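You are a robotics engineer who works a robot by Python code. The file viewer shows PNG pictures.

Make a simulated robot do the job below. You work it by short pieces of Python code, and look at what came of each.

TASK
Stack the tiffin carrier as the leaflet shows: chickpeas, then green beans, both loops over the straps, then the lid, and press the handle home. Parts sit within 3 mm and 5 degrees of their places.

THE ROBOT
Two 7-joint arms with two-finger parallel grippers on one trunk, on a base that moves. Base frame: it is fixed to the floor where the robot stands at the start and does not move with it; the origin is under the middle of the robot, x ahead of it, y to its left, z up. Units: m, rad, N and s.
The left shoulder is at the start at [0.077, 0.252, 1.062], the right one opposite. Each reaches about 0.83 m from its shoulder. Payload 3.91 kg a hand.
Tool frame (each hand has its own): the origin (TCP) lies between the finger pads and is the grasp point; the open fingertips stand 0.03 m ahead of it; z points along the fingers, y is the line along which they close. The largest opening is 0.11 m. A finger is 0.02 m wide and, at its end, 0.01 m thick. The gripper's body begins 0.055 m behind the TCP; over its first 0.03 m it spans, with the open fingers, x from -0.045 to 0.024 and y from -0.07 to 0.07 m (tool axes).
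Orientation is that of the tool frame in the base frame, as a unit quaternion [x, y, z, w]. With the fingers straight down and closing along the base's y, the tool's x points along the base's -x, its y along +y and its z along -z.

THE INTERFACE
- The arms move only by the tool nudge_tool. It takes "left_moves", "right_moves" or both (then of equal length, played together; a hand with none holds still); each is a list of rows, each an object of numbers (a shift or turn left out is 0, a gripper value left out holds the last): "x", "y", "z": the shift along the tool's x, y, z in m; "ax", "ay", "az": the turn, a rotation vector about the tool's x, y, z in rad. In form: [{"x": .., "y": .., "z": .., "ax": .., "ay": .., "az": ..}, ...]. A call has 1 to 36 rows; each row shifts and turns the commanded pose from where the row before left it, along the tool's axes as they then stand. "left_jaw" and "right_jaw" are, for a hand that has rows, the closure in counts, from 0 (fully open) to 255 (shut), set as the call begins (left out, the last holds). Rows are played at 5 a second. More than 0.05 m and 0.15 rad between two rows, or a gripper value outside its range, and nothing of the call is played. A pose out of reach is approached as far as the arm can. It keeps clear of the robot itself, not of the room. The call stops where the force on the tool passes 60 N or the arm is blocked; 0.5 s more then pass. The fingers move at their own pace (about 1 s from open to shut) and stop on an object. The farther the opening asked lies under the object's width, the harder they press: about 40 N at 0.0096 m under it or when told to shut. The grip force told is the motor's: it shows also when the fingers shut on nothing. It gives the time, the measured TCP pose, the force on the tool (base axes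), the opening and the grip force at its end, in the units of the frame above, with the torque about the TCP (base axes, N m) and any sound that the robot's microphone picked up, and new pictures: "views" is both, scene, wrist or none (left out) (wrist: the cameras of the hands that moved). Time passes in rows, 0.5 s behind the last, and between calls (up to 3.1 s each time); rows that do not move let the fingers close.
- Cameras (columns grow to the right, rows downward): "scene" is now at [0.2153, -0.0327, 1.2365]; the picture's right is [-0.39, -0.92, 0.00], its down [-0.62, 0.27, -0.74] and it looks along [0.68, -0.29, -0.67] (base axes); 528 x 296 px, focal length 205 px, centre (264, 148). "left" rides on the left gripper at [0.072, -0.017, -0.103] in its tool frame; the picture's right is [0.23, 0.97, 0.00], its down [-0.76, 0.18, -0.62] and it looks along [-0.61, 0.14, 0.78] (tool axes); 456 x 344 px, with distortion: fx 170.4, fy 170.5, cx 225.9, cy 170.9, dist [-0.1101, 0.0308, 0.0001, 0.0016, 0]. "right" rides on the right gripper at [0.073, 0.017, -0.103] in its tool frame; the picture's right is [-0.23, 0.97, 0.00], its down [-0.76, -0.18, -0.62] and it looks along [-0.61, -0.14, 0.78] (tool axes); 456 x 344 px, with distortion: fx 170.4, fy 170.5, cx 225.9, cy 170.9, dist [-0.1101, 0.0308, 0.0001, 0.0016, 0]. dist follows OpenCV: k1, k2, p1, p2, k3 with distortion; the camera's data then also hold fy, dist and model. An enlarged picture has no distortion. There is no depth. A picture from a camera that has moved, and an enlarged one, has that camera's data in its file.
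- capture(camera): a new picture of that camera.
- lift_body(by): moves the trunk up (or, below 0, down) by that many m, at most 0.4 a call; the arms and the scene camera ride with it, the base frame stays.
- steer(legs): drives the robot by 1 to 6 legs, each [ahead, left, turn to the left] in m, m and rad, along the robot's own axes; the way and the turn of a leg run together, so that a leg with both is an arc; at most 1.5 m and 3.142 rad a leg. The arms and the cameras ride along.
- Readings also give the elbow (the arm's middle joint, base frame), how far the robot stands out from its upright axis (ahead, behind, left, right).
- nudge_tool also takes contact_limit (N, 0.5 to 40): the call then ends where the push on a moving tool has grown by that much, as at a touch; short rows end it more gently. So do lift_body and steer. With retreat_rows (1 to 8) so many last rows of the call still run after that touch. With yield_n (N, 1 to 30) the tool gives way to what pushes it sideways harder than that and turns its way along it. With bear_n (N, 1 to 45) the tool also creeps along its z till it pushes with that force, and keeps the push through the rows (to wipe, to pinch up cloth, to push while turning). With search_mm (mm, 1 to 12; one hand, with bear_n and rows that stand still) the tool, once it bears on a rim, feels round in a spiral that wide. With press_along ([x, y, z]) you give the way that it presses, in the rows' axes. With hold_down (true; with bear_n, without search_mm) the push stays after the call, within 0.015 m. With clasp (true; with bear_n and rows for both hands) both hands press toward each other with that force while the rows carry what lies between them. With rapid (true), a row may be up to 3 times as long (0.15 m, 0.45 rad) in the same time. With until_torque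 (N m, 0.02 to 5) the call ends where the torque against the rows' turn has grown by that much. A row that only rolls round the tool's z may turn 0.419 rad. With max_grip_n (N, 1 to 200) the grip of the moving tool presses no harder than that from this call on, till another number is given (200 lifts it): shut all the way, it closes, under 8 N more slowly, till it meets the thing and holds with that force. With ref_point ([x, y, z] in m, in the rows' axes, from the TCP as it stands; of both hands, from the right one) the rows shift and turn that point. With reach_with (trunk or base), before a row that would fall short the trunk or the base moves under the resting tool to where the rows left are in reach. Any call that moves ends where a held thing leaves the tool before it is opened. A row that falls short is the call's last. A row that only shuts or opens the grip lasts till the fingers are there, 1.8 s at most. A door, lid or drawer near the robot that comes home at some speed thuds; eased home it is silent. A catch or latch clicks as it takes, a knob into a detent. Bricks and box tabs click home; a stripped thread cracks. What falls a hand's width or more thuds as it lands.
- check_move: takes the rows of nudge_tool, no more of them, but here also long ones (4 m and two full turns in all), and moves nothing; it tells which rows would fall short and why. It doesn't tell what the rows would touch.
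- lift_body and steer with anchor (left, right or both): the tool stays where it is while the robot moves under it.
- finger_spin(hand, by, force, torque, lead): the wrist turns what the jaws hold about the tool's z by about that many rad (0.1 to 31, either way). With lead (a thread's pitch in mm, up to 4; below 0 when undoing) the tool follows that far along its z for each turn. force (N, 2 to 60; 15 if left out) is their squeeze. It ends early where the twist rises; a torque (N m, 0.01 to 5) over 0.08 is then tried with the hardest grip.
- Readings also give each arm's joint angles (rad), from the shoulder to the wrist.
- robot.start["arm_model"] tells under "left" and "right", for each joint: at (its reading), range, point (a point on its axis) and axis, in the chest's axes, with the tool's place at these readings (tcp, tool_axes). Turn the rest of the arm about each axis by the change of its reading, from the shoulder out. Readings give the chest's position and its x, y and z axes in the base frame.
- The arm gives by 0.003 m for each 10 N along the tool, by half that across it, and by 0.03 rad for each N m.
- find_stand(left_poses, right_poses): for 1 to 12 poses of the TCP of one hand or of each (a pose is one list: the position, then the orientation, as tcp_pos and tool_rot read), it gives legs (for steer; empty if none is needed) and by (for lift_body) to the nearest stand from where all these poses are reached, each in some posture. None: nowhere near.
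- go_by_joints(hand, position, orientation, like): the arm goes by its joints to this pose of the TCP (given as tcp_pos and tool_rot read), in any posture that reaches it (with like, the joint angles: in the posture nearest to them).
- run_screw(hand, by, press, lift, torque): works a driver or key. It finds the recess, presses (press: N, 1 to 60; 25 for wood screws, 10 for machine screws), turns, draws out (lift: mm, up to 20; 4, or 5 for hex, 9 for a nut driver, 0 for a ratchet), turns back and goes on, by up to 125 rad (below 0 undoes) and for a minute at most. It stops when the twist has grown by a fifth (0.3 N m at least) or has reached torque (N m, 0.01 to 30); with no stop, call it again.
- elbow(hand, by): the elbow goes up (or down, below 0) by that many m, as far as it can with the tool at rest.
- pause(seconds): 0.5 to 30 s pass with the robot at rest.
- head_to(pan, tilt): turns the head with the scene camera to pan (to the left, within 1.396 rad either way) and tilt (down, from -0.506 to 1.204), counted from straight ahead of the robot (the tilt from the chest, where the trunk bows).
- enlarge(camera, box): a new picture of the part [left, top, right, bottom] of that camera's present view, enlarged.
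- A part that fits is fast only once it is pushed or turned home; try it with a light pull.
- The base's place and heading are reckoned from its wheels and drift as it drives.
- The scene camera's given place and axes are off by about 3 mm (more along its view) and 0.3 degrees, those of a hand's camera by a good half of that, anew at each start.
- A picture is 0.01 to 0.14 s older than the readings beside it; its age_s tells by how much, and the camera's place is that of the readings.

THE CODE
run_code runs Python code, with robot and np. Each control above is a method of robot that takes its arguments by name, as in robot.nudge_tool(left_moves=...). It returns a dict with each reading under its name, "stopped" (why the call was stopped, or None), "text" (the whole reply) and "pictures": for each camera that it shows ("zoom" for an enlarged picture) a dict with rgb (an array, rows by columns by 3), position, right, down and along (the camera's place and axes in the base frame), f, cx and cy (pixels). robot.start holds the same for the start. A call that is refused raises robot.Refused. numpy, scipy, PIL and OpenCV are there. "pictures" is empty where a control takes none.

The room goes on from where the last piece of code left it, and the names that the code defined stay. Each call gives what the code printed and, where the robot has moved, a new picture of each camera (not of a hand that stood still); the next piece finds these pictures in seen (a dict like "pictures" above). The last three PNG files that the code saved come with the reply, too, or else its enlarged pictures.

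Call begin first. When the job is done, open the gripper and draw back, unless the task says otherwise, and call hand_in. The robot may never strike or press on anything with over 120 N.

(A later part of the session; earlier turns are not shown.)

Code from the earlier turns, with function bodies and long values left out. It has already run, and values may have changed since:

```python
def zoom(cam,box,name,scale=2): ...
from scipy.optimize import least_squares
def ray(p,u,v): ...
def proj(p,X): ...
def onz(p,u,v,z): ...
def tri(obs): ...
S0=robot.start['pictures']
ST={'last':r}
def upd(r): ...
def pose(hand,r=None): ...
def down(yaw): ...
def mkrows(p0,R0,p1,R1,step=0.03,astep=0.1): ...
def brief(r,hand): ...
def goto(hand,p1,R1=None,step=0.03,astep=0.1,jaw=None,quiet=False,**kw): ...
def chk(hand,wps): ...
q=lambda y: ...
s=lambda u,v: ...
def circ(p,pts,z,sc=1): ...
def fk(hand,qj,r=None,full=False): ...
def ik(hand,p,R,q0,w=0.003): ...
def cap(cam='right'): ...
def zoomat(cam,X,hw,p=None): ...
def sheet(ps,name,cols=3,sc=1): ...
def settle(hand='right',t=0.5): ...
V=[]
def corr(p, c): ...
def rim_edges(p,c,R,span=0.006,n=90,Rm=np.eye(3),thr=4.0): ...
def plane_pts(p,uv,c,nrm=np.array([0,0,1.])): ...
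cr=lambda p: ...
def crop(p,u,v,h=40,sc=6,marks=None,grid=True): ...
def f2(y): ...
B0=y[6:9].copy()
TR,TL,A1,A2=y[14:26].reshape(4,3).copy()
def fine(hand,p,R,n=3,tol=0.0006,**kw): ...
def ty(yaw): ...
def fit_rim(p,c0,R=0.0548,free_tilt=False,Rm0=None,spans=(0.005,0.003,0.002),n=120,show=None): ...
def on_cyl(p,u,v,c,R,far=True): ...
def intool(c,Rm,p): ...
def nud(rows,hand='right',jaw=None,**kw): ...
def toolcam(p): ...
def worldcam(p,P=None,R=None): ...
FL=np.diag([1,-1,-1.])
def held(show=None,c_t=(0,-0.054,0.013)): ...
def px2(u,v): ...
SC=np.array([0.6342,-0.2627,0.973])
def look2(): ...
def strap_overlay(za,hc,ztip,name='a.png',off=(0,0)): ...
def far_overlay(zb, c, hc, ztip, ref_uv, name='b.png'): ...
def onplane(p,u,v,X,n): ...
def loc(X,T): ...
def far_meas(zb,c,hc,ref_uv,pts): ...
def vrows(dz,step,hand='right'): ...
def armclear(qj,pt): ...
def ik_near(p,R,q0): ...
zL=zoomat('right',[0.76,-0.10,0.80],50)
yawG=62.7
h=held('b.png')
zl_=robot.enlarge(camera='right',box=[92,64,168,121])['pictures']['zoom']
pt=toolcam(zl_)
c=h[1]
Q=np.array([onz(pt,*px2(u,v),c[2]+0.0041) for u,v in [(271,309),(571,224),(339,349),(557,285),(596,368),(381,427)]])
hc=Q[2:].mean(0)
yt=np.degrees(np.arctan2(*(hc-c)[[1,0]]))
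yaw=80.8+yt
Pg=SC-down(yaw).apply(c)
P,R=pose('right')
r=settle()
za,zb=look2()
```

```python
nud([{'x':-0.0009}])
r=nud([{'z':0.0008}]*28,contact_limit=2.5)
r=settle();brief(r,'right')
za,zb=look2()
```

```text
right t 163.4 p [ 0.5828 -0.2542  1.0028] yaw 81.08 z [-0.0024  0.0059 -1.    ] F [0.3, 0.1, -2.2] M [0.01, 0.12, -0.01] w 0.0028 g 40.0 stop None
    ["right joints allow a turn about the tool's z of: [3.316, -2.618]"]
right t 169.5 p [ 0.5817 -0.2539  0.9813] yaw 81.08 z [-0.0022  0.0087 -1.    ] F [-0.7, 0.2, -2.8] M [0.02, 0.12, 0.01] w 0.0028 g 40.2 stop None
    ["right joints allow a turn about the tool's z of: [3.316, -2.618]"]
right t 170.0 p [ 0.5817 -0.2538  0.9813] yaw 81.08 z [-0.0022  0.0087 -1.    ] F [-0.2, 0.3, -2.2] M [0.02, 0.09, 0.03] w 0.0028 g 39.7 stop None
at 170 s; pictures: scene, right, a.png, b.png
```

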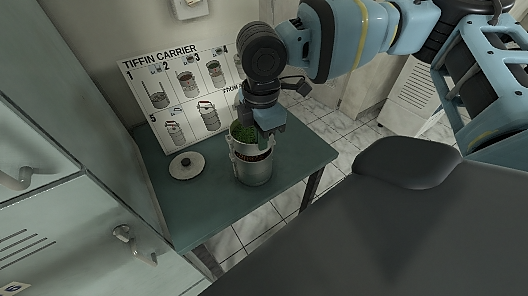

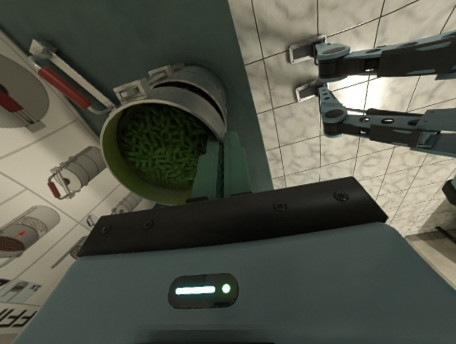

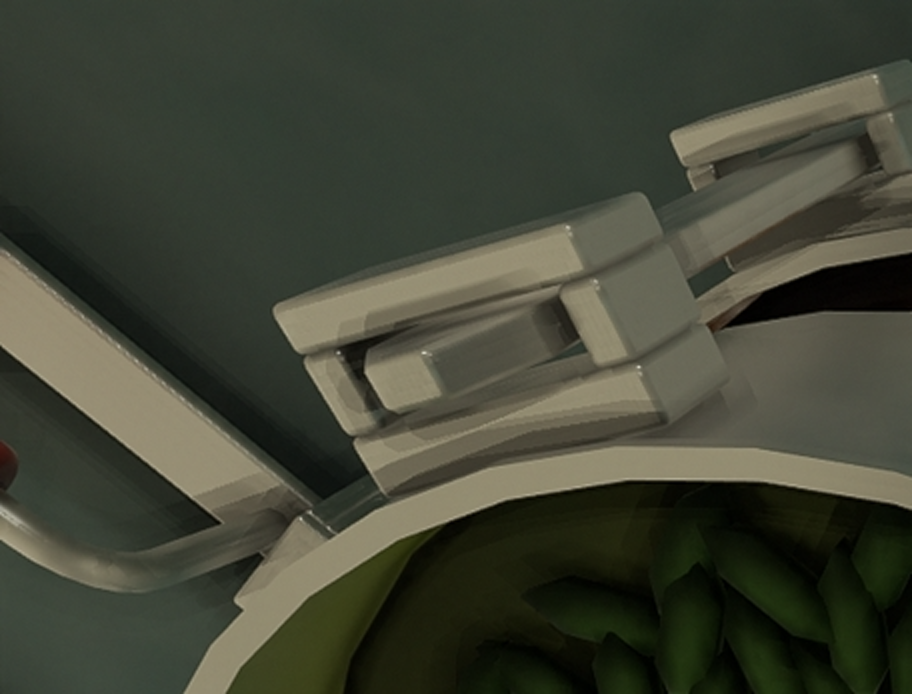

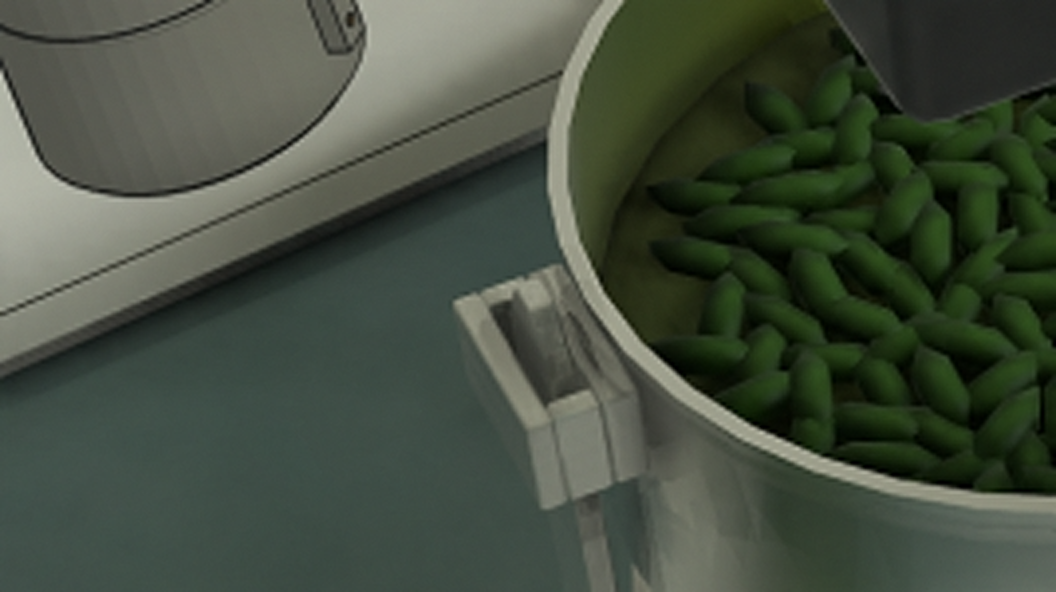

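```python
nud([{'x':0.0006}])
r=nud(vrows(-0.016,0.002),contact_limit=4)
if not r['stopped']: r=nud(vrows(-0.016,0.0007),contact_limit=6)
r=settle();brief(r,'right')
za=robot.enlarge(camera='right',box=[70,50,230,171])['pictures']['zoom']
zb=zoomat('scene',B0+[0,0,0.05],48);sheet([za],'a.png',1,2);sheet([zb],'b.png',1,2)
```

```text
right t 170.5 p [ 0.5834 -0.2547  0.9801] yaw 81.08 z [-0.0022  0.0087 -1.    ] F [0.3, -0.3, -1.5] M [0.07, 0.12, -0.02] w 0.0028 g 40.1 stop None
    ["right joints allow a turn about the tool's z of: [3.316, -2.618]"]
right t 172.4 p [ 0.5825 -0.2553  0.9662] yaw 81.08 z [-0.0022  0.0087 -1.    ] F [-0.2, 0.0, -2.7] M [0.04, 0.12, -0.01] w 0.0028 g 40.1 stop None
    ["right joints allow a turn about the tool's z of: [3.316, -2.618]"]
right t 177.4 p [ 0.5823 -0.255   0.9525] yaw 80.92 z [ 0.0015  0.0013 -1.    ] F [-0.3, 0.1, -2.7] M [0.01, 0.07, 0.03] w 0.0028 g 40.1 stop stopped in row 22 (right hand): the force on the tool changed by as much as was asked; the commanded pose now lies on the row's line, as far along as the tool got
    ["right joints allow a turn about the tool's z of: [3.316, -2.618]", "stopped in row 22 (right hand): the force on the tool changed by as much as was asked; the commanded pose now lies on the row's line, as far along as the tool got"]
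right t 177.9 p [ 0.5824 -0.255   0.9526] yaw 80.92 z [ 0.  0. -1.] F [0.6, -0.4, -2.0] M [-0.03, 0.07, -0.01] w 0.0028 g 40.1 stop None
at 178 s; pictures: scene, right, a.png, b.png
```

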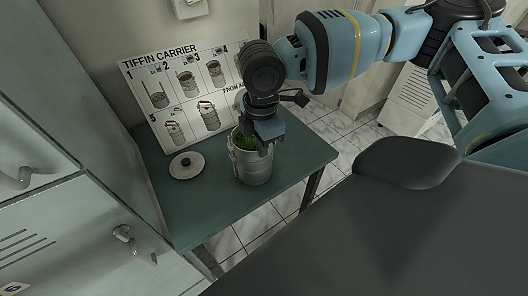

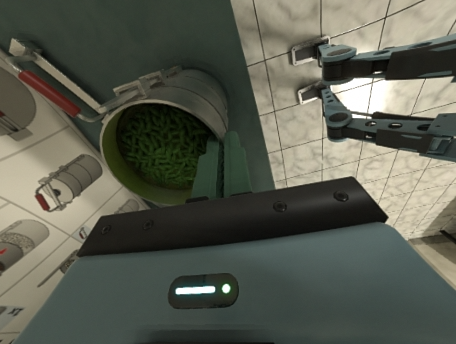

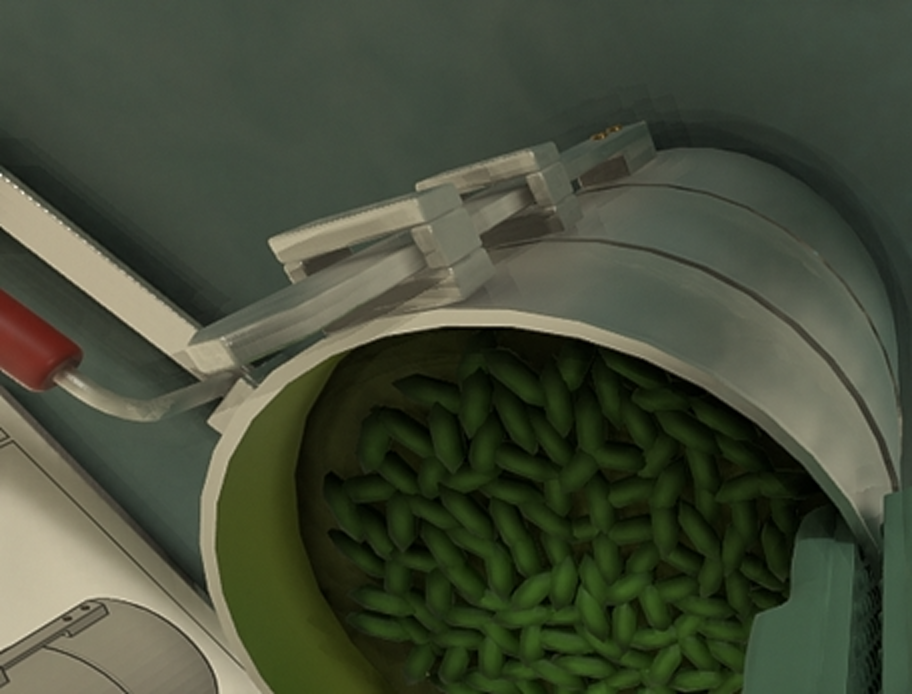

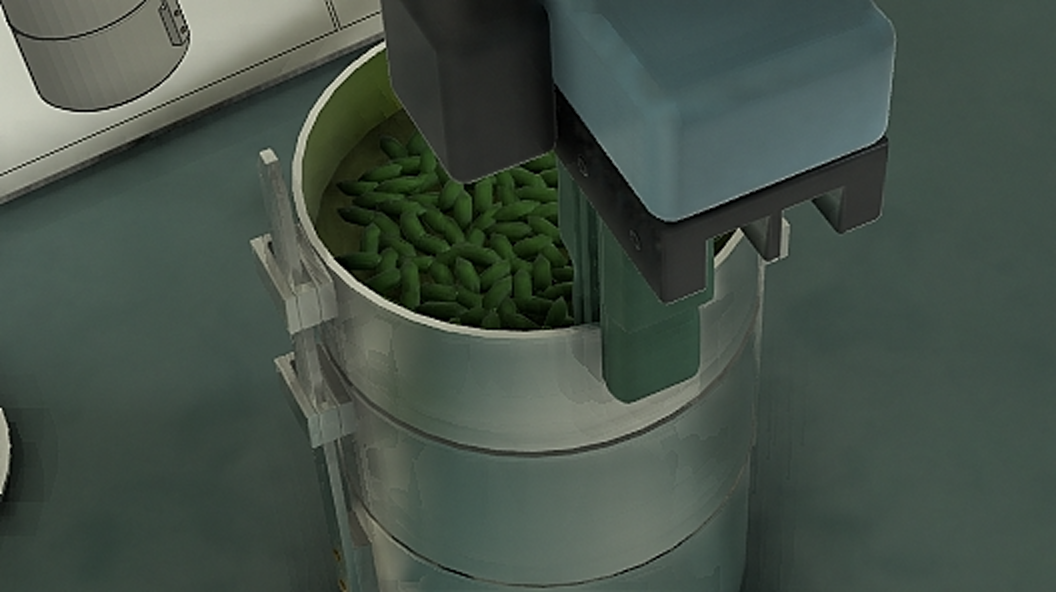

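```python
nud([{'z':0.0006},{'z':0.0006},{},{}])
nud([{}]*3,jaw=205)
r=nud(vrows(0.03,0.006),contact_limit=4)
P,R=pose('right')
r=goto('right',(P[0],P[1],1.05),down(81),step=0.02)
r=goto('right',(0.635,-0.20,1.05),down(81),step=0.02);r=settle()
zB=zoomat('right',[0.634,-0.2625,0.94],100)
cB,RmB,q_=fit_rim(cr(zB),[0.634,-0.2625,0.94],free_tilt=True);print(cB,RmB[:,2],q_,fit_rim(worldcam(zB),cB)[0])
zb=zoomat('scene',B0+[0,0,0.05],62);sheet([zB],'a.png',1,2);sheet([zb],'b.png',1,2)
```

```text
right t 178.7 p [ 0.5824 -0.2549  0.9523] yaw 80.92 z [ 0.0028 -0.0002 -1.    ] F [0.1, -0.6, 2.0] M [0.0, 0.0, 0.0] w 0.0028 g 39.9 stop None
    ["right joints allow a turn about the tool's z of: [3.316, -2.618]"]
right t 180.1 p [ 0.5823 -0.2549  0.9526] yaw 81.08 z [ 0.0015  0.0013 -1.    ] F [-0.1, 0.6, 0.3] M [0.03, -0.02, -0.03] w 0.0219 g 0.0 stop None
    ["right joints allow a turn about the tool's z of: [3.316, -2.618]"]
right t 181.8 p [ 0.5817 -0.2551  0.9809] yaw 80.92 z [ 0.  0. -1.] F [-0.2, -0.2, 0.0] M [-0.02, 0.02, -0.04] w 0.0219 g 0.0 stop None
    ["right joints allow a turn about the tool's z of: [3.316, -2.618]"]
right t 183.0 p [ 0.5822 -0.2532  1.0508] yaw 81.49 z [ 0.0015  0.0013 -1.    ] F [0.4, 0.2, -0.9] M [0.04, 0.02, -0.01] w 0.0219 g 0.0 stop None
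    ["right joints allow a turn about the tool's z of: [3.491, -2.618]"]
right t 184.2 p [ 0.6358 -0.1997  1.0508] yaw 81.08 z [-0.0013  0.0015 -1.    ] F [-0.3, 0.3, -0.8] M [-0.01, 0.03, -0.01] w 0.0219 g 0.1 stop None
    ["right joints allow a turn about the tool's z of: [3.665, -2.618]"]
[ 0.6359 -0.2618  0.9417] [-0.0064  0.0008  1.    ] (100, 99, 0.054006661796474065) [ 0.6355 -0.2629  0.9406]
at 185 s; pictures: scene, right, a.png, b.png
```

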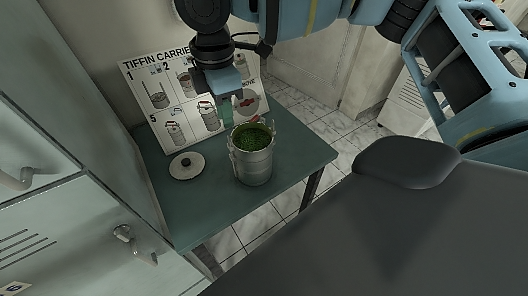

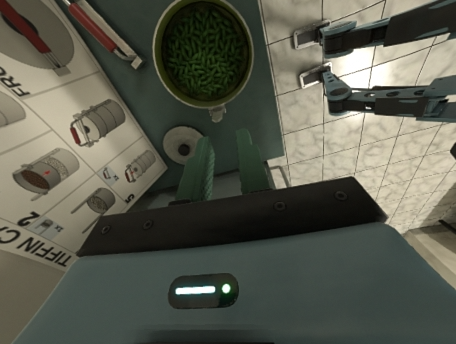

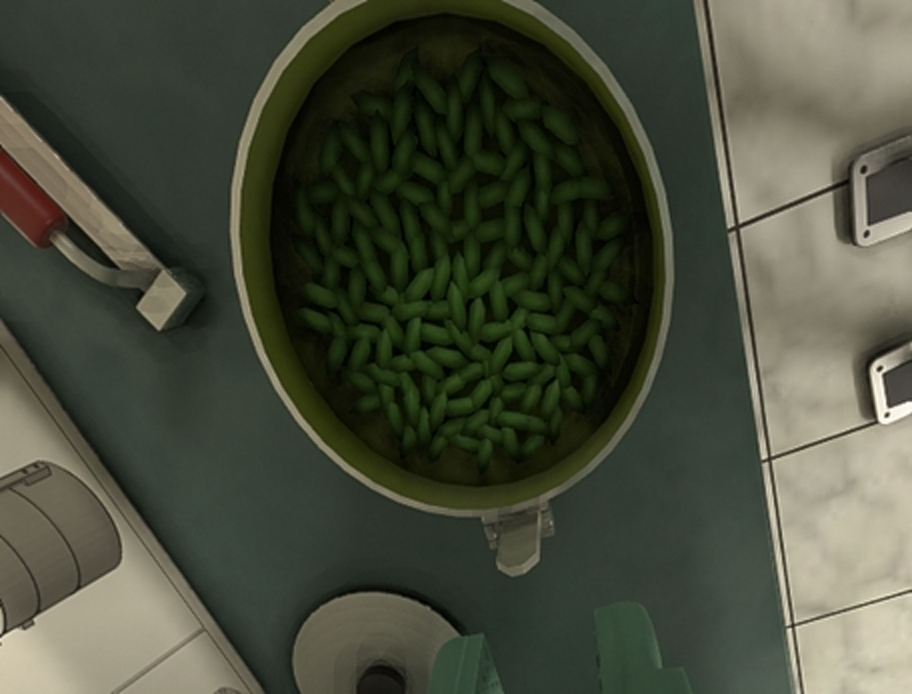

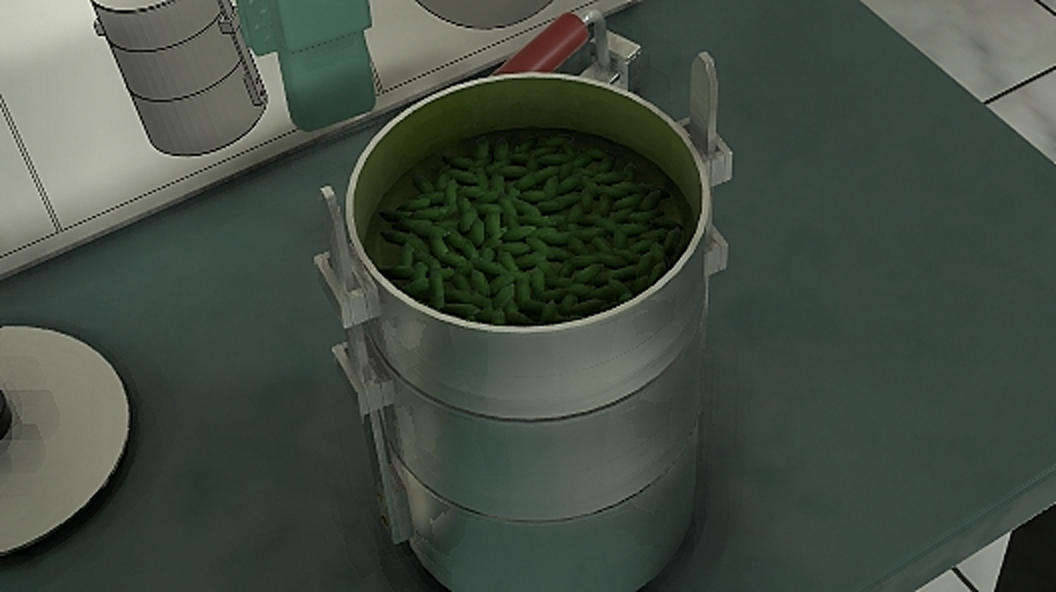

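```python
L0=np.array([0.765,-0.105,0.795])
r=goto('right',(0.72,-0.12,1.02),down(81),step=0.02);r=settle();brief(r,'right');print(r['right_elbow'],r['right_joint angles'])
zL2=zoomat('right',L0,45)
for p in (zL,zL2):
    for R_ in (0.0548,): print(fit_rim(cr(p),L0,R=R_,spans=(0.015,0.008,0.004,0.002)))
zb=zoomat('scene',L0,44);sheet([zL2],'a.png',1,2);sheet([zb],'b.png',1,2)
```

```text
right t 186.5 p [ 0.7197 -0.1188  1.0192] yaw 81.08 z [-0.0013  0.0015 -1.    ] F [0.0, 0.4, 0.1] M [0.0, 0.02, -0.04] w 0.0219 g 0.0 stop None
    ["right joints allow a turn about the tool's z of: [3.665, -2.443]"]
right t 187.0 p [ 0.7194 -0.1193  1.0193] yaw 81.08 z [ 0.0015  0.0013 -1.    ] F [-0.1, -0.3, -0.6] M [0.0, 0.02, 0.0] w 0.0219 g 0.1 stop None
[0.5274, -0.3631, 1.2147] [2.293, 0.361, -1.758, 1.374, 1.826, -1.527, -0.429]
(array([ 0.7833, -0.1044,  0.7903]), array([[1., 0., 0.],
       [0., 1., 0.],
       [0., 0., 1.]]), (120, 119, 0.05825854443145678))
(array([ 0.7819, -0.1045,  0.7898]), array([[1., 0., 0.],
       [0., 1., 0.],
       [0., 0., 1.]]), (120, 120, 0.047818173597235364))
at 187 s; pictures: scene, right, a.png, b.png
```

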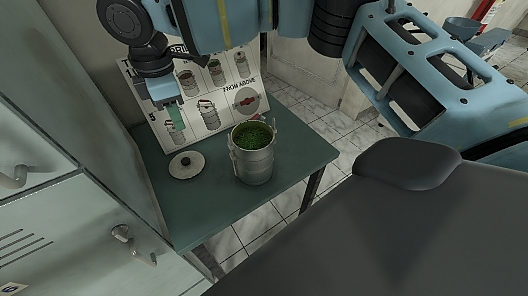

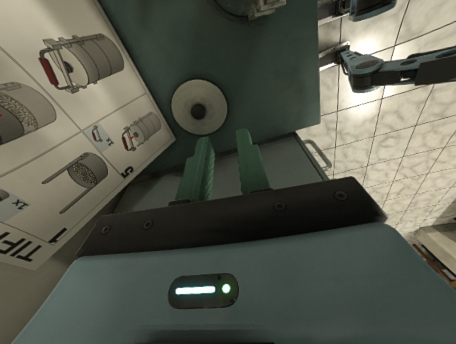

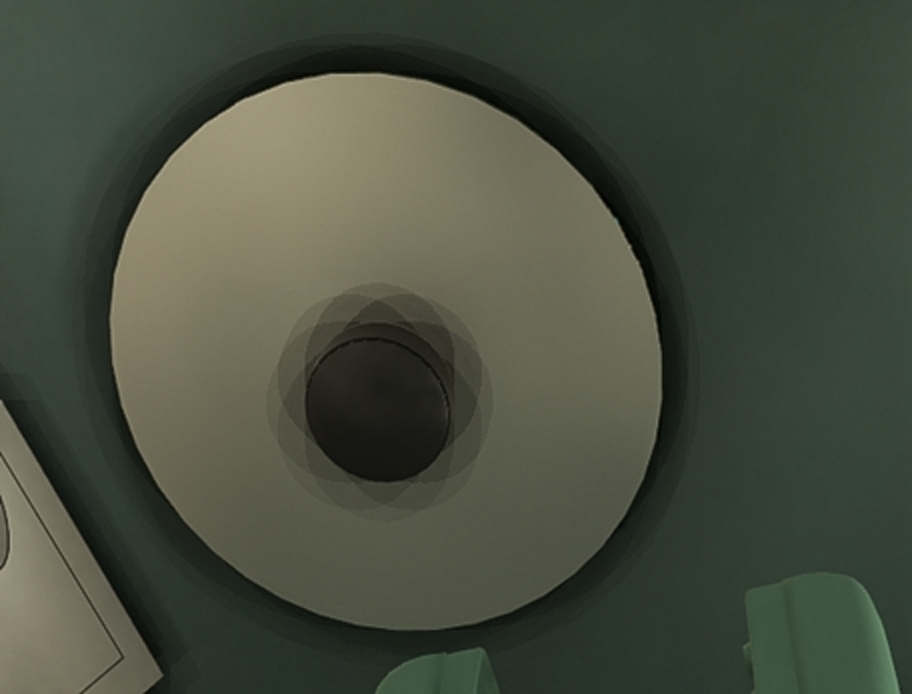

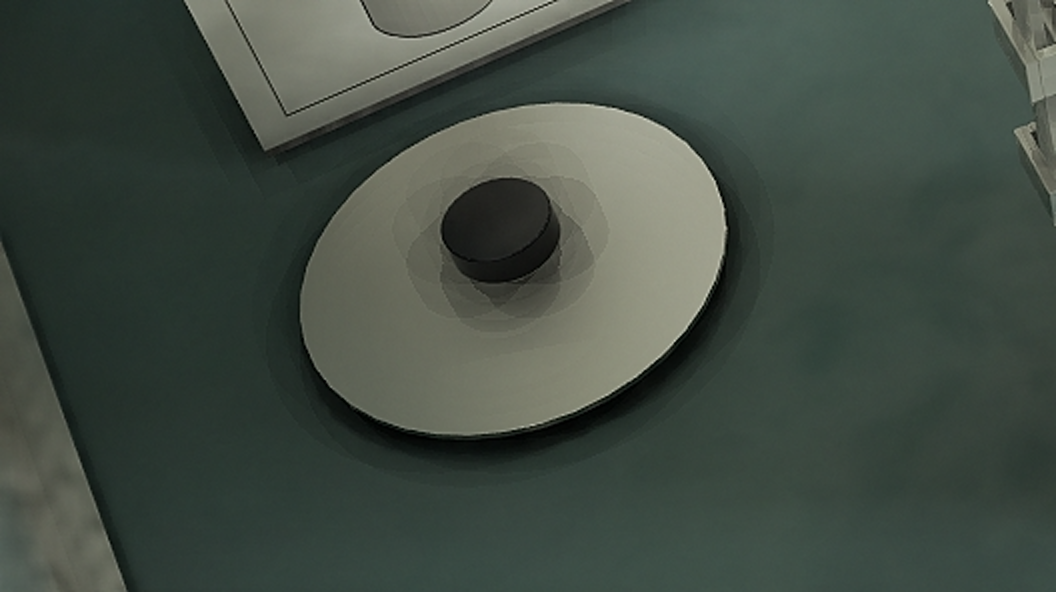

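```python
L1=np.array([0.7824,-0.1044,0.790])
K,e=tri([(cr(zL),*px2(379,415)),(cr(zL2),*px2(378,410))]);print('knob top',K,e)
for z in (0.806,0.809,0.812):
    print(z,circ(cr(zL2),[(306,405),(375,338),(449,412),(385,482),(330,462)],z,2),circ(cr(zL),[(308,397),(360,362),(449,432),(400,469),(335,444)],z,2))
for z in (0.799,0.802,0.805):
    print('knob bottom edge',z,np.linalg.norm((onz(cr(zL),*px2(388,337),z)-K)[:2]),np.linalg.norm((onz(cr(zL),*px2(466,403),z)-K)[:2]))
print('leaflet bl',tri([(cr(zL),*px2(391,628)),(cr(zL2),*px2(162,677))]))
sc=seen['scene'];rr=seen['right']
print('leaflet tl',tri([(rr,37,270),(S0['scene'],183,40)]),'br',tri([(S0['scene'],307,102),(V[0]['raw'],120,91)]),'tr',tri([(S0['scene'],295,28),(sc,257,39)]))
q0=np.array(ST['last']['right_joint angles'])
def ik_el(p,R,q0,ez):
    def f(qj):
        P,Rm,pts=fk('right',qj,full=True);return np.r_[(P-p)*3,(Rm*R.inv()).as_rotvec(),pts[3][2]-ez]
    s=least_squares(f,q0);return s.x,np.abs(s.fun).max()
for ez in(1.06,1.10,1.14,1.17):
    qq,e=ik_el(np.array([0.7824,-0.1044,0.826]),down(81),q0,ez);print(ez,qq.round(2),round(e,4),armclear(qq,TL),armclear(qq,np.array([0.689,-0.24,0.94])),fk('right',qq,full=True)[2][3])
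```

```text
knob top [ 0.7813 -0.105   0.8092] [0.0002, 0.0002]
0.806 (array([ 0.7824, -0.1039]), np.float64(0.013931862755959507), np.float64(0.0002820847667558829)) (array([ 0.7851, -0.1041]), np.float64(0.013924042430015219), np.float64(3.528197230940992e-05))
0.809 (array([ 0.7816, -0.1047]), np.float64(0.013799934743486305), np.float64(0.00027941356023389145)) (array([ 0.782 , -0.1044]), np.float64(0.013748754447073328), np.float64(3.483781208469053e-05))
0.812 (array([ 0.7807, -0.1055]), np.float64(0.01366800673100603), np.float64(0.00027674235371525323)) (array([ 0.779 , -0.1047]), np.float64(0.013573466464137093), np.float64(3.439365186652839e-05))
knob bottom edge 0.799 0.012464100852234762 0.013336967299729498
knob bottom edge 0.802 0.014799694173780785 0.014634873663271318
knob bottom edge 0.805 0.017278636884782417 0.016340089989759304
leaflet bl (array([ 0.8601, -0.0651,  0.7902]), [0.0002, 0.0002])
leaflet tl (array([ 0.9948, -0.0779,  1.0473]), [0.003, 0.003]) br (array([ 0.8207, -0.4806,  0.8162]), [0.0014, 0.0014]) tr (array([ 0.7615, -0.3663,  1.104 ]), [0.0083, 0.0083])
1.06 [ 1.79  0.14 -1.49  0.88  1.36 -1.45 -0.67] 0.0 0.06661390301431148 0.10187936478459174 [ 0.539  -0.2889  1.06  ]
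1.1 [ 1.94  0.13 -1.86  0.88  1.69 -1.28 -0.66] 0.0 0.09190948756681074 0.12382615151944235 [ 0.5464 -0.2846  1.1   ]
1.14 [ 2.1   0.05 -2.25  0.88  2.09 -1.11 -0.72] 0.0 0.11488605432653402 0.1459965899922603 [ 0.5488 -0.2635  1.14  ]
1.17 [ 2.21 -0.09 -2.66  0.88  2.57 -0.97 -0.88] 0.0 0.13256168739538002 0.16296453333757438 [ 0.5444 -0.2264  1.17  ]
at 187 s; pictures: none, as the robot has not moved
```

```python
def elbow_rep():
    r=ST['last'];print('elbow',r['right_elbow'],r['right_joint angles'],'clear %.3f %.3f'%(armclear(np.array(r['right_joint angles']),TL),armclear(np.array(r['right_joint angles']),TR)))
r=goto('right',(0.782,-0.1045,0.96),down(81),step=0.01,jaw=140);elbow_rep()
r=upd(robot.elbow(hand='right',by=0.04));brief(r,'right');elbow_rep()
r=goto('right',(0.782,-0.1045,0.90),down(81),step=0.006,contact_limit=5);elbow_rep()
r=settle()
```

```text
right t 189.3 p [ 0.7823 -0.1068  0.9602] yaw 80.51 z [ 0.0002  0.0028 -1.    ] F [0.0, -0.8, 0.3] M [-0.02, 0.04, -0.03] w 0.0499 g 0.0 stop None
    ["right joints allow a turn about the tool's z of: [3.665, -2.269]"]
elbow [0.5462, -0.3028, 1.1644] [2.149, 0.18, -1.765, 0.977, 1.763, -1.491, -0.625] clear 0.194 0.204
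right t 190.7 p [ 0.7842 -0.1075  0.9654] yaw 80.43 z [ 0.0092  0.0077 -0.9999] F [-0.1, 0.1, 4.3] M [-0.02, 0.08, 0.0] w 0.0499 g 0.1 stop None
elbow [0.5385, -0.2876, 1.2142] [2.292, 0.122, -2.1, 0.97, 2.077, -1.323, -0.688] clear 0.217 0.244
right t 193.7 p [ 0.7786 -0.1039  0.8951] yaw 80.92 z [-0.0107 -0.0091 -0.9999] F [-0.5, -0.1, -0.8] M [-0.04, -0.02, 0.01] w 0.0499 g 0.1 stop None
    ["right joints allow a turn about the tool's z of: [3.84, -2.269]"]
elbow [0.5456, -0.2769, 1.1766] [2.182, 0.098, -2.138, 0.955, 2.037, -1.243, -0.681] clear 0.164 0.203
at 194 s; pictures: scene, right
```

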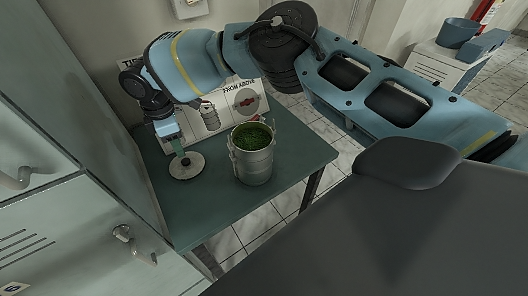

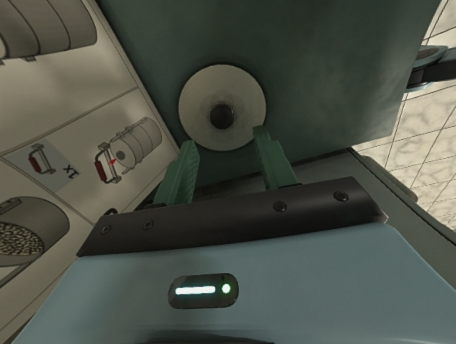

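```python
brief(ST['last'],'right')
r=goto('right',(0.782,-0.1045,0.86),down(81),step=0.005,contact_limit=5);r=settle();brief(r,'right');elbow_rep()
def lid_tool(c_t,box=[130,50,320,193],show=None):
    z=robot.enlarge(camera='right',box=box)['pictures']['zoom'];z['tcp']=pose('right')
    c,Rm,q_=fit_rim(toolcam(z),c_t,free_tilt=True,Rm0=FL,spans=(0.007,0.004,0.002),show=show)
    print('in tool',c,Rm[:,2],q_);return z,c,Rm
h=lid_tool((0,0,0.07),show='a.png')
```

```text
right t 194.2 p [ 0.7786 -0.104   0.8954] yaw 80.92 z [-0.0107 -0.0091 -0.9999] F [-0.2, -0.5, -0.3] M [0.0, -0.04, -0.01] w 0.0499 g 0.1 stop None
right t 196.3 p [ 0.7815 -0.1065  0.8606] yaw 81.40 z [-0.0009  0.0072 -1.    ] F [0.3, 0.5, -0.8] M [-0.01, -0.02, -0.01] w 0.0499 g 0.0 stop None
    ["right joints allow a turn about the tool's z of: [3.84, -2.269]"]
right t 196.8 p [ 0.7817 -0.1063  0.8611] yaw 81.40 z [-0.0011  0.0043 -1.    ] F [-0.4, 0.7, 0.5] M [0.0, -0.01, 0.0] w 0.0499 g 0.0 stop None
elbow [0.5494, -0.2791, 1.1532] [2.142, 0.096, -2.145, 0.934, 2.016, -1.19, -0.698] clear 0.136 0.179
in tool [0.0003 0.0007 0.072 ] [-0.0037  0.0014 -1.    ] (103, 103, 0.052848362795628046)
at 197 s; pictures: scene, right, a.png
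```

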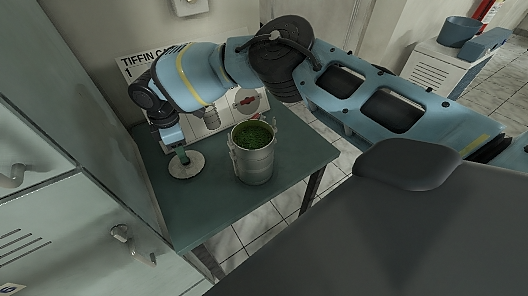

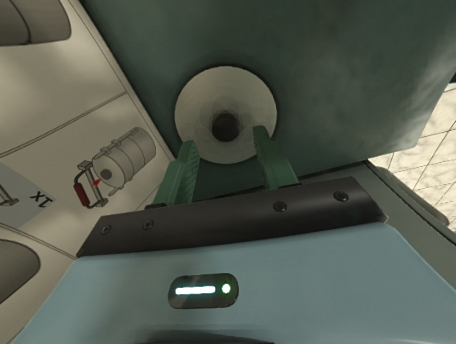

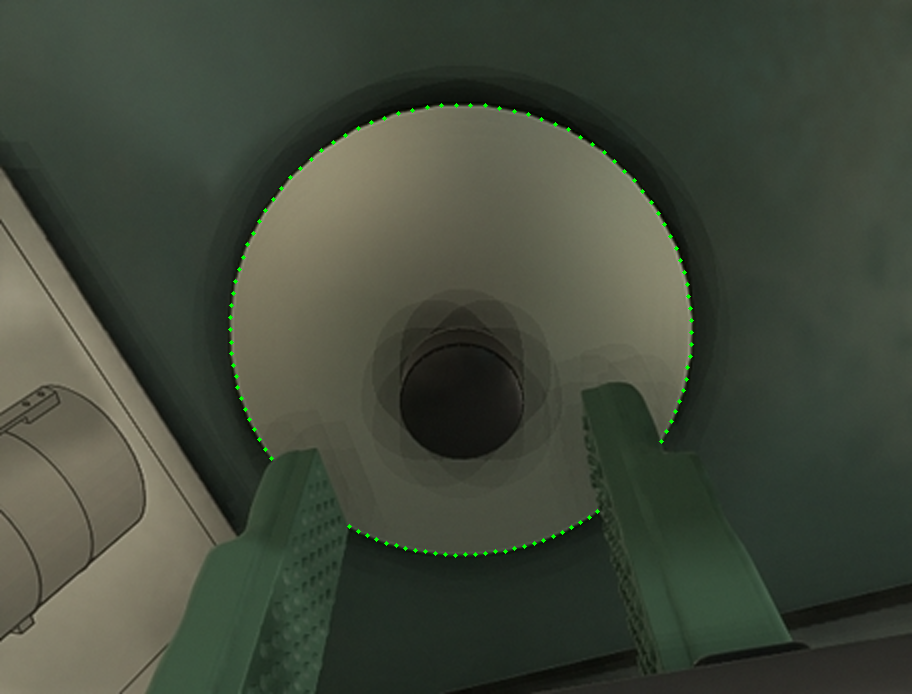

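```python
nud([{'x':0.0003,'y':0.0006}]+[{'z':0.003}]*10+[{'z':0.001}]*8,contact_limit=4);r=settle();brief(r,'right');elbow_rep()
h=lid_tool((0,0,0.034))
nud([{'x':float(h[1][0]),'y':float(h[1][1])},{},{}],jaw=180)
nud([{}]*5,jaw=255)
h=lid_tool((0,0,0.034))
nud([{'z':-0.004}]*6);r=settle();brief(r,'right')
h=lid_tool((0,0,0.034),show='a.png')
zb=zoomat('scene',L1+[0,0,0.02],44);sheet([zb],'b.png',1,2)
```

```text
right t 201.1 p [ 0.7822 -0.104   0.8227] yaw 81.40 z [-0.0011  0.0043 -1.    ] F [0.1, -1.0, -0.4] M [0.03, 0.02, -0.01] w 0.0499 g 0.0 stop None
    ["right joints allow a turn about the tool's z of: [3.84, -2.269]"]
right t 201.7 p [ 0.7822 -0.104   0.8227] yaw 81.40 z [-0.0011  0.0043 -1.    ] F [0.4, 0.4, 0.2] M [0.01, 0.0, 0.01] w 0.0499 g 0.1 stop None
elbow [0.5472, -0.2713, 1.1267] [2.063, 0.077, -2.142, 0.881, 1.979, -1.154, -0.712] clear 0.106 0.155
in tool [0.0001 0.0002 0.034 ] [-0.0038  0.0013 -1.    ] (102, 97, 0.05923135467550411)
right t 202.8 p [ 0.7822 -0.104   0.8227] yaw 81.40 z [-0.0011  0.0043 -1.    ] F [0.8, -0.5, 0.0] M [-0.01, -0.02, 0.01] w 0.0327 g 0.0 stop None
    ["right joints allow a turn about the tool's z of: [3.84, -2.269]"]
right t 204.2 p [ 0.7822 -0.104   0.8227] yaw 81.40 z [-0.0011  0.0043 -1.    ] F [0.0, 0.4, 0.1] M [0.01, 0.01, -0.01] w 0.0263 g 39.6 stop None
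    ["right joints allow a turn about the tool's z of: [3.84, -2.269]"]
in tool [ 0.0001 -0.0003  0.0341] [-0.0035  0.0029 -1.    ] (99, 98, 0.05732947916793629)
right t 205.8 p [ 0.7817 -0.1062  0.8465] yaw 81.40 z [-0.0011  0.0043 -1.    ] F [0.5, -0.1, -0.1] M [-0.01, 0.0, 0.03] w 0.0263 g 40.0 stop None
    ["right joints allow a turn about the tool's z of: [3.84, -2.269]"]
right t 206.3 p [ 0.7818 -0.1065  0.8464] yaw 81.40 z [-0.0011  0.0043 -1.    ] F [0.2, -0.5, -1.2] M [0.01, 0.0, 0.0] w 0.0263 g 39.9 stop None
in tool [ 0.0001 -0.0003  0.0341] [-0.0025  0.0038 -1.    ] (100, 98, 0.06429679930098145)
at 206 s; pictures: scene, right, a.png, b.png
```

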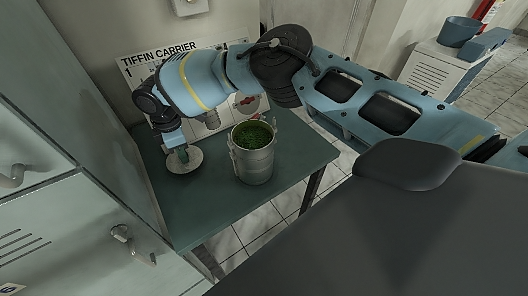

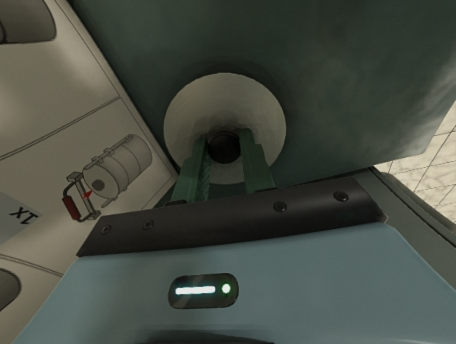

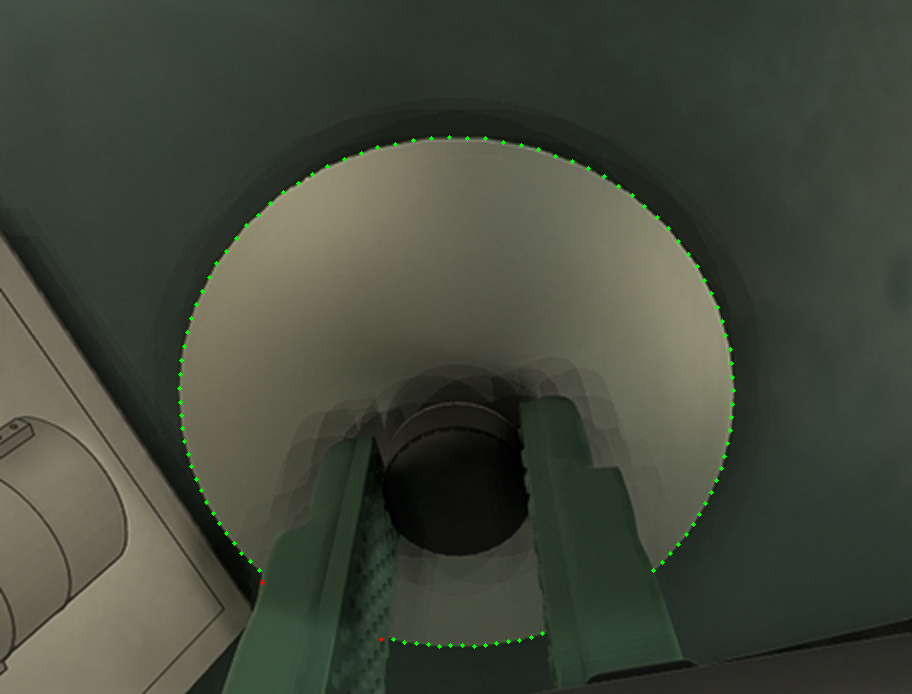

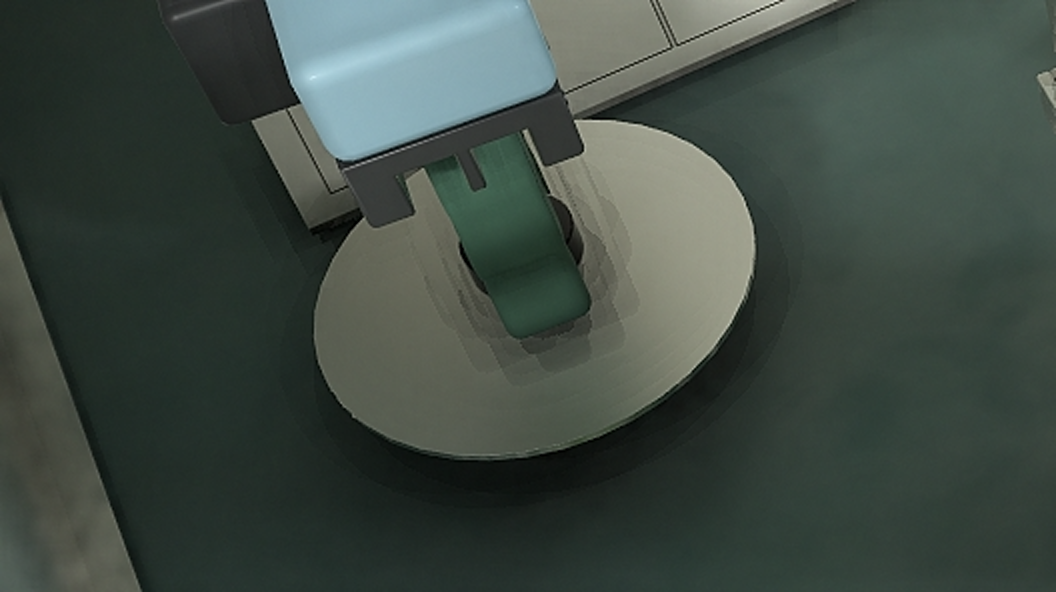

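```python
cl=h[1].copy()
r=goto('right',(0.78,-0.106,0.96),down(81),step=0.012);elbow_rep()
r=upd(robot.elbow(hand='right',by=-0.03));r=settle(t=1.0);brief(r,'right');elbow_rep()
r=goto('right',(0.76,-0.12,1.045),down(81),step=0.012);elbow_rep()
r=goto('right',(0.635,-0.2627,1.045),down(81),step=0.012);r=settle();brief(r,'right');elbow_rep()
za=robot.enlarge(camera='right',box=[140,40,310,168])['pictures']['zoom'];za['tcp']=pose('right')
zb=zoomat('scene',[0.635,-0.2627,0.96],56);sheet([za],'a.png',1,2);sheet([zb],'b.png',1,2)
```

```text
right t 208.6 p [ 0.781  -0.1046  0.9589] yaw 81.08 z [-0.0028  0.0002 -1.    ] F [-0.2, -0.9, -0.6] M [0.01, 0.0, 0.0] w 0.0263 g 39.8 stop None
    ["right joints allow a turn about the tool's z of: [3.84, -2.269]"]
elbow [0.538, -0.2888, 1.2055] [2.281, 0.133, -2.063, 0.991, 2.039, -1.344, -0.674] clear 0.211 0.238
right t 210.6 p [ 0.7802 -0.1045  0.9608] yaw 81.24 z [-0.0041  0.0017 -1.    ] F [-1.2, 0.1, -1.8] M [-0.02, 0.03, -0.01] w 0.0263 g 40.2 stop None
elbow [0.5425, -0.2971, 1.1847] [2.182, 0.166, -1.862, 0.983, 1.847, -1.438, -0.639] clear 0.200 0.216
right t 212.6 p [ 0.7599 -0.1197  1.0445] yaw 80.83 z [ 0.0013 -0.0015 -1.    ] F [0.6, 1.2, -1.7] M [-0.02, -0.01, 0.01] w 0.0263 g 39.9 stop None
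    ["right joints allow a turn about the tool's z of: [3.665, -2.443]"]
elbow [0.5324, -0.3243, 1.2267] [2.309, 0.253, -1.784, 1.107, 1.871, -1.569, -0.583] clear 0.263 0.264
right t 216.2 p [ 0.6335 -0.2642  1.0441] yaw 80.92 z [ 0.0039 -0.0046 -1.    ] F [0.3, -0.1, -0.3] M [-0.01, -0.02, 0.02] w 0.0263 g 40.1 stop None
    ["right joints allow a turn about the tool's z of: [3.491, -2.618]"]
right t 216.7 p [ 0.6338 -0.2639  1.0441] yaw 80.92 z [ 0.0039 -0.0046 -1.    ] F [-0.3, -0.7, -0.2] M [0.01, -0.01, -0.01] w 0.0263 g 40.1 stop None
elbow [0.439, -0.5005, 1.2295] [2.447, 0.848, -1.817, 1.864, 1.845, -1.56, -0.429] clear 0.267 0.264
at 217 s; pictures: scene, right, a.png, b.png
```

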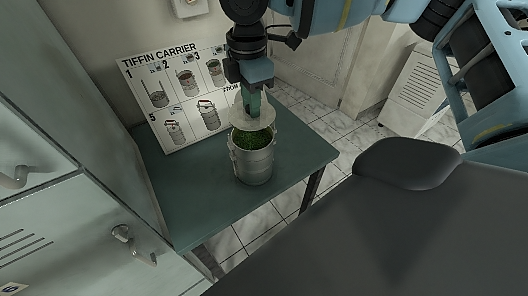

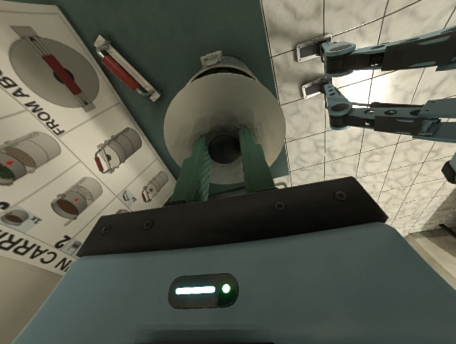

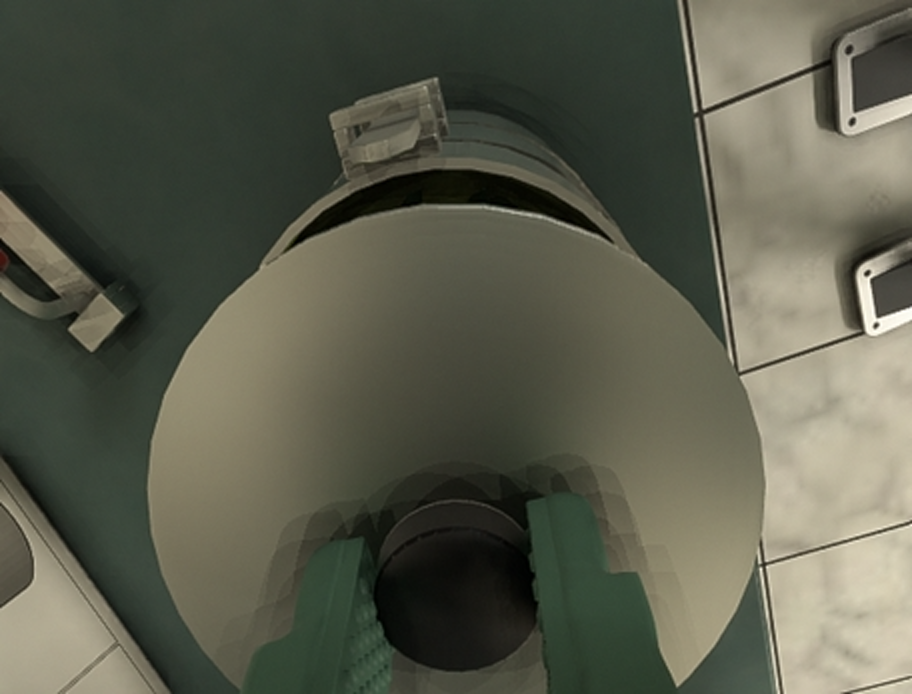

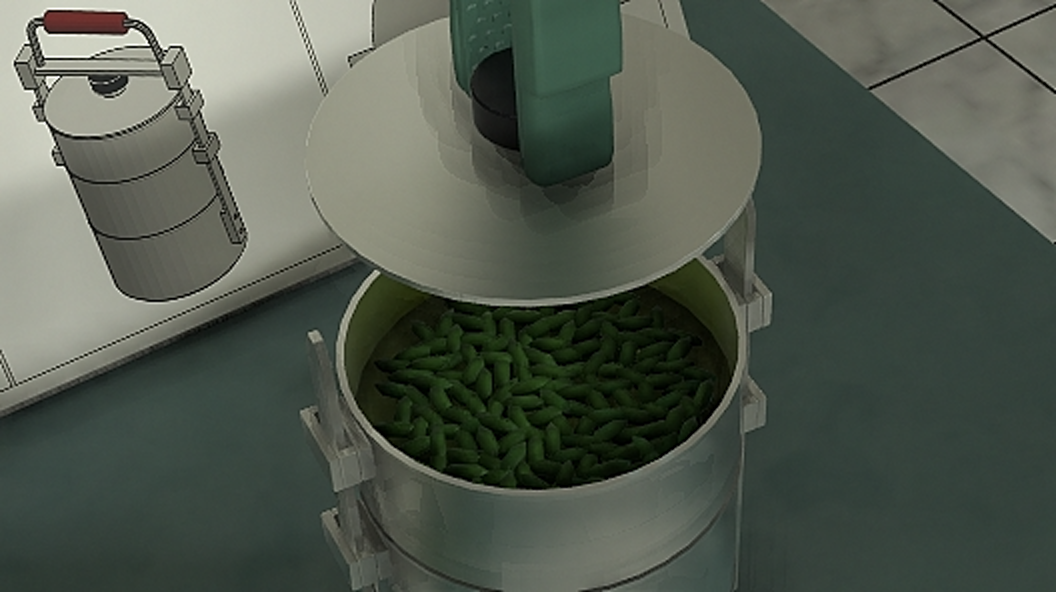

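```python
pt=toolcam(za)
def arcfit(p,pts,z,R,c0):
    P=np.array([onz(p,*px2(u,v),z) for u,v in pts])[:,:2]
    s=least_squares(lambda c:np.linalg.norm(P-c,axis=1)-R,c0);return s.x,np.abs(s.fun).max()
print('hand: rim in tool',arcfit(pt,[(262,262),(300,212),(445,157),(545,175),(600,213),(637,257)],0.1038,0.0548,[0,0]),'lid',cl)
print('strap tip in tool',onz(pt,*px2(379,153),1.0441-0.9725))
zs2=zoomat('scene',[0.635,-0.2627,0.965],62)
a=fit_rim(zs2,[0.635,-0.2627,0.94],spans=(0.006,0.003,0.002),show='a.png');print('scene rim',a[0],a[2])
b=fit_rim(zs2,[0.635,-0.2627,1.01],spans=(0.006,0.003,0.002),show='b.png');print('scene lid',b[0],b[2]);print(a[0]-b[0])
```

```text
hand: rim in tool (array([-0.0005, -0.0018]), np.float64(0.00028962318904868223)) lid [ 0.0001 -0.0003  0.0341]
strap tip in tool [ 0.059  -0.0004  0.0716]
scene rim [ 0.6361 -0.2655  0.9419] (85, 63, 0.11497614471536743)
scene lid [ 0.6328 -0.2647  1.0123] (83, 51, 0.21216572783504947)
[ 0.0033 -0.0008 -0.0704]
at 217 s; pictures: a.png, b.png
```

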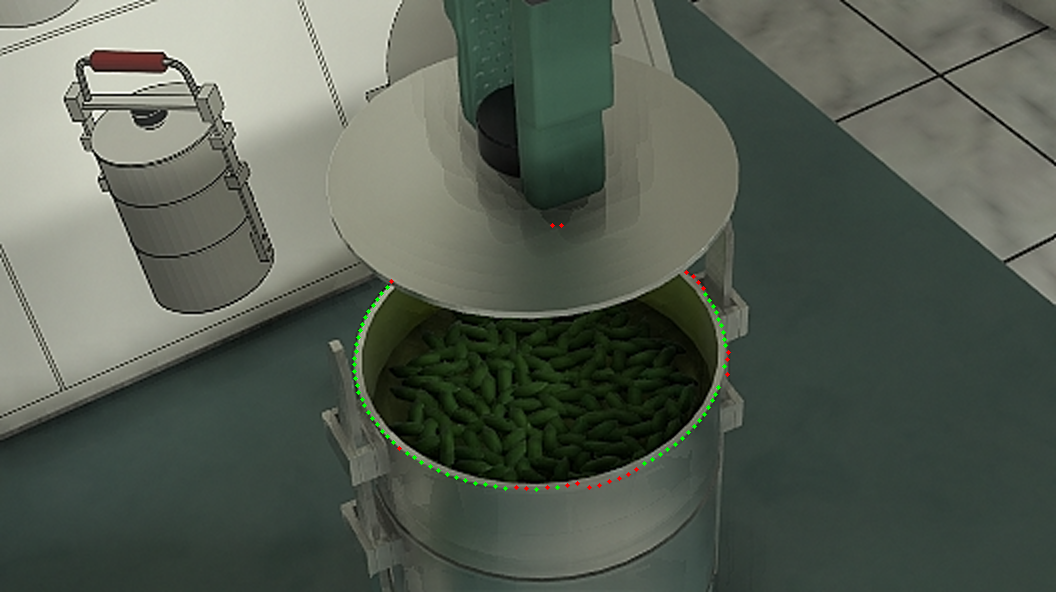

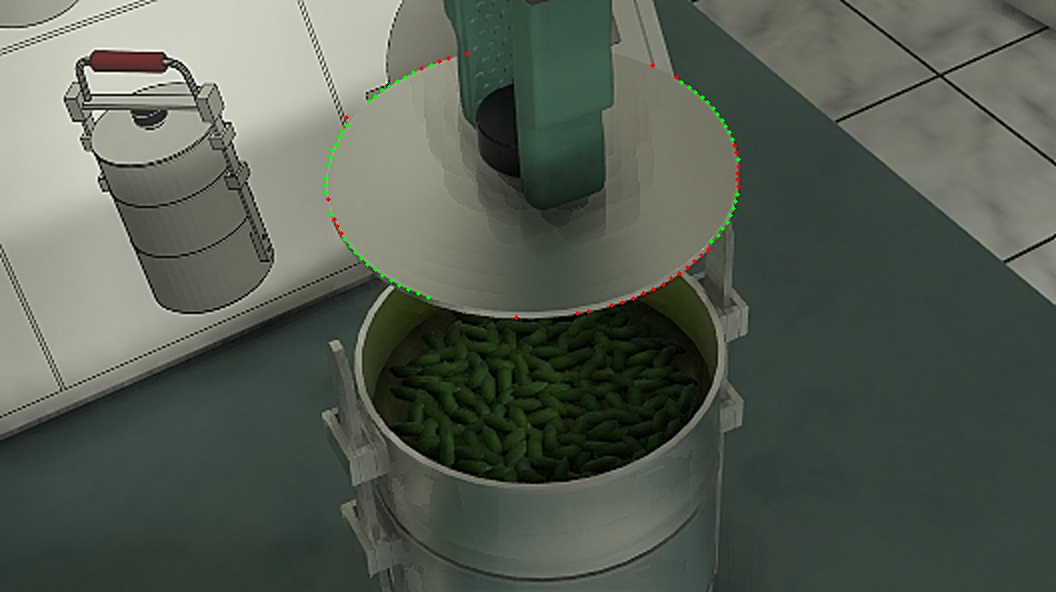

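```python
nud([{'x':-0.0005,'y':-0.0016}]+[{'z':0.003}]*19,contact_limit=3);r=settle();brief(r,'right')
za=robot.enlarge(camera='right',box=[150,50,300,163])['pictures']['zoom'];za['tcp']=pose('right')
zb=zoomat('scene',[0.635,-0.2627,0.945],44);sheet([za],'a.png',1,2);sheet([zb],'b.png',1,2)
```

```text
right t 221.1 p [ 0.6365 -0.2638  0.9862] yaw 80.92 z [ 0.0039 -0.0046 -1.    ] F [0.1, 0.7, -0.9] M [-0.04, -0.02, 0.0] w 0.0263 g 39.5 stop None
    ["right joints allow a turn about the tool's z of: [3.491, -2.618]"]
right t 221.6 p [ 0.6365 -0.2638  0.9864] yaw 80.92 z [ 0.0039 -0.0046 -1.    ] F [-0.7, 0.4, -1.3] M [-0.01, 0.0, 0.02] w 0.0263 g 40.4 stop None
at 222 s; pictures: scene, right, a.png, b.png
```

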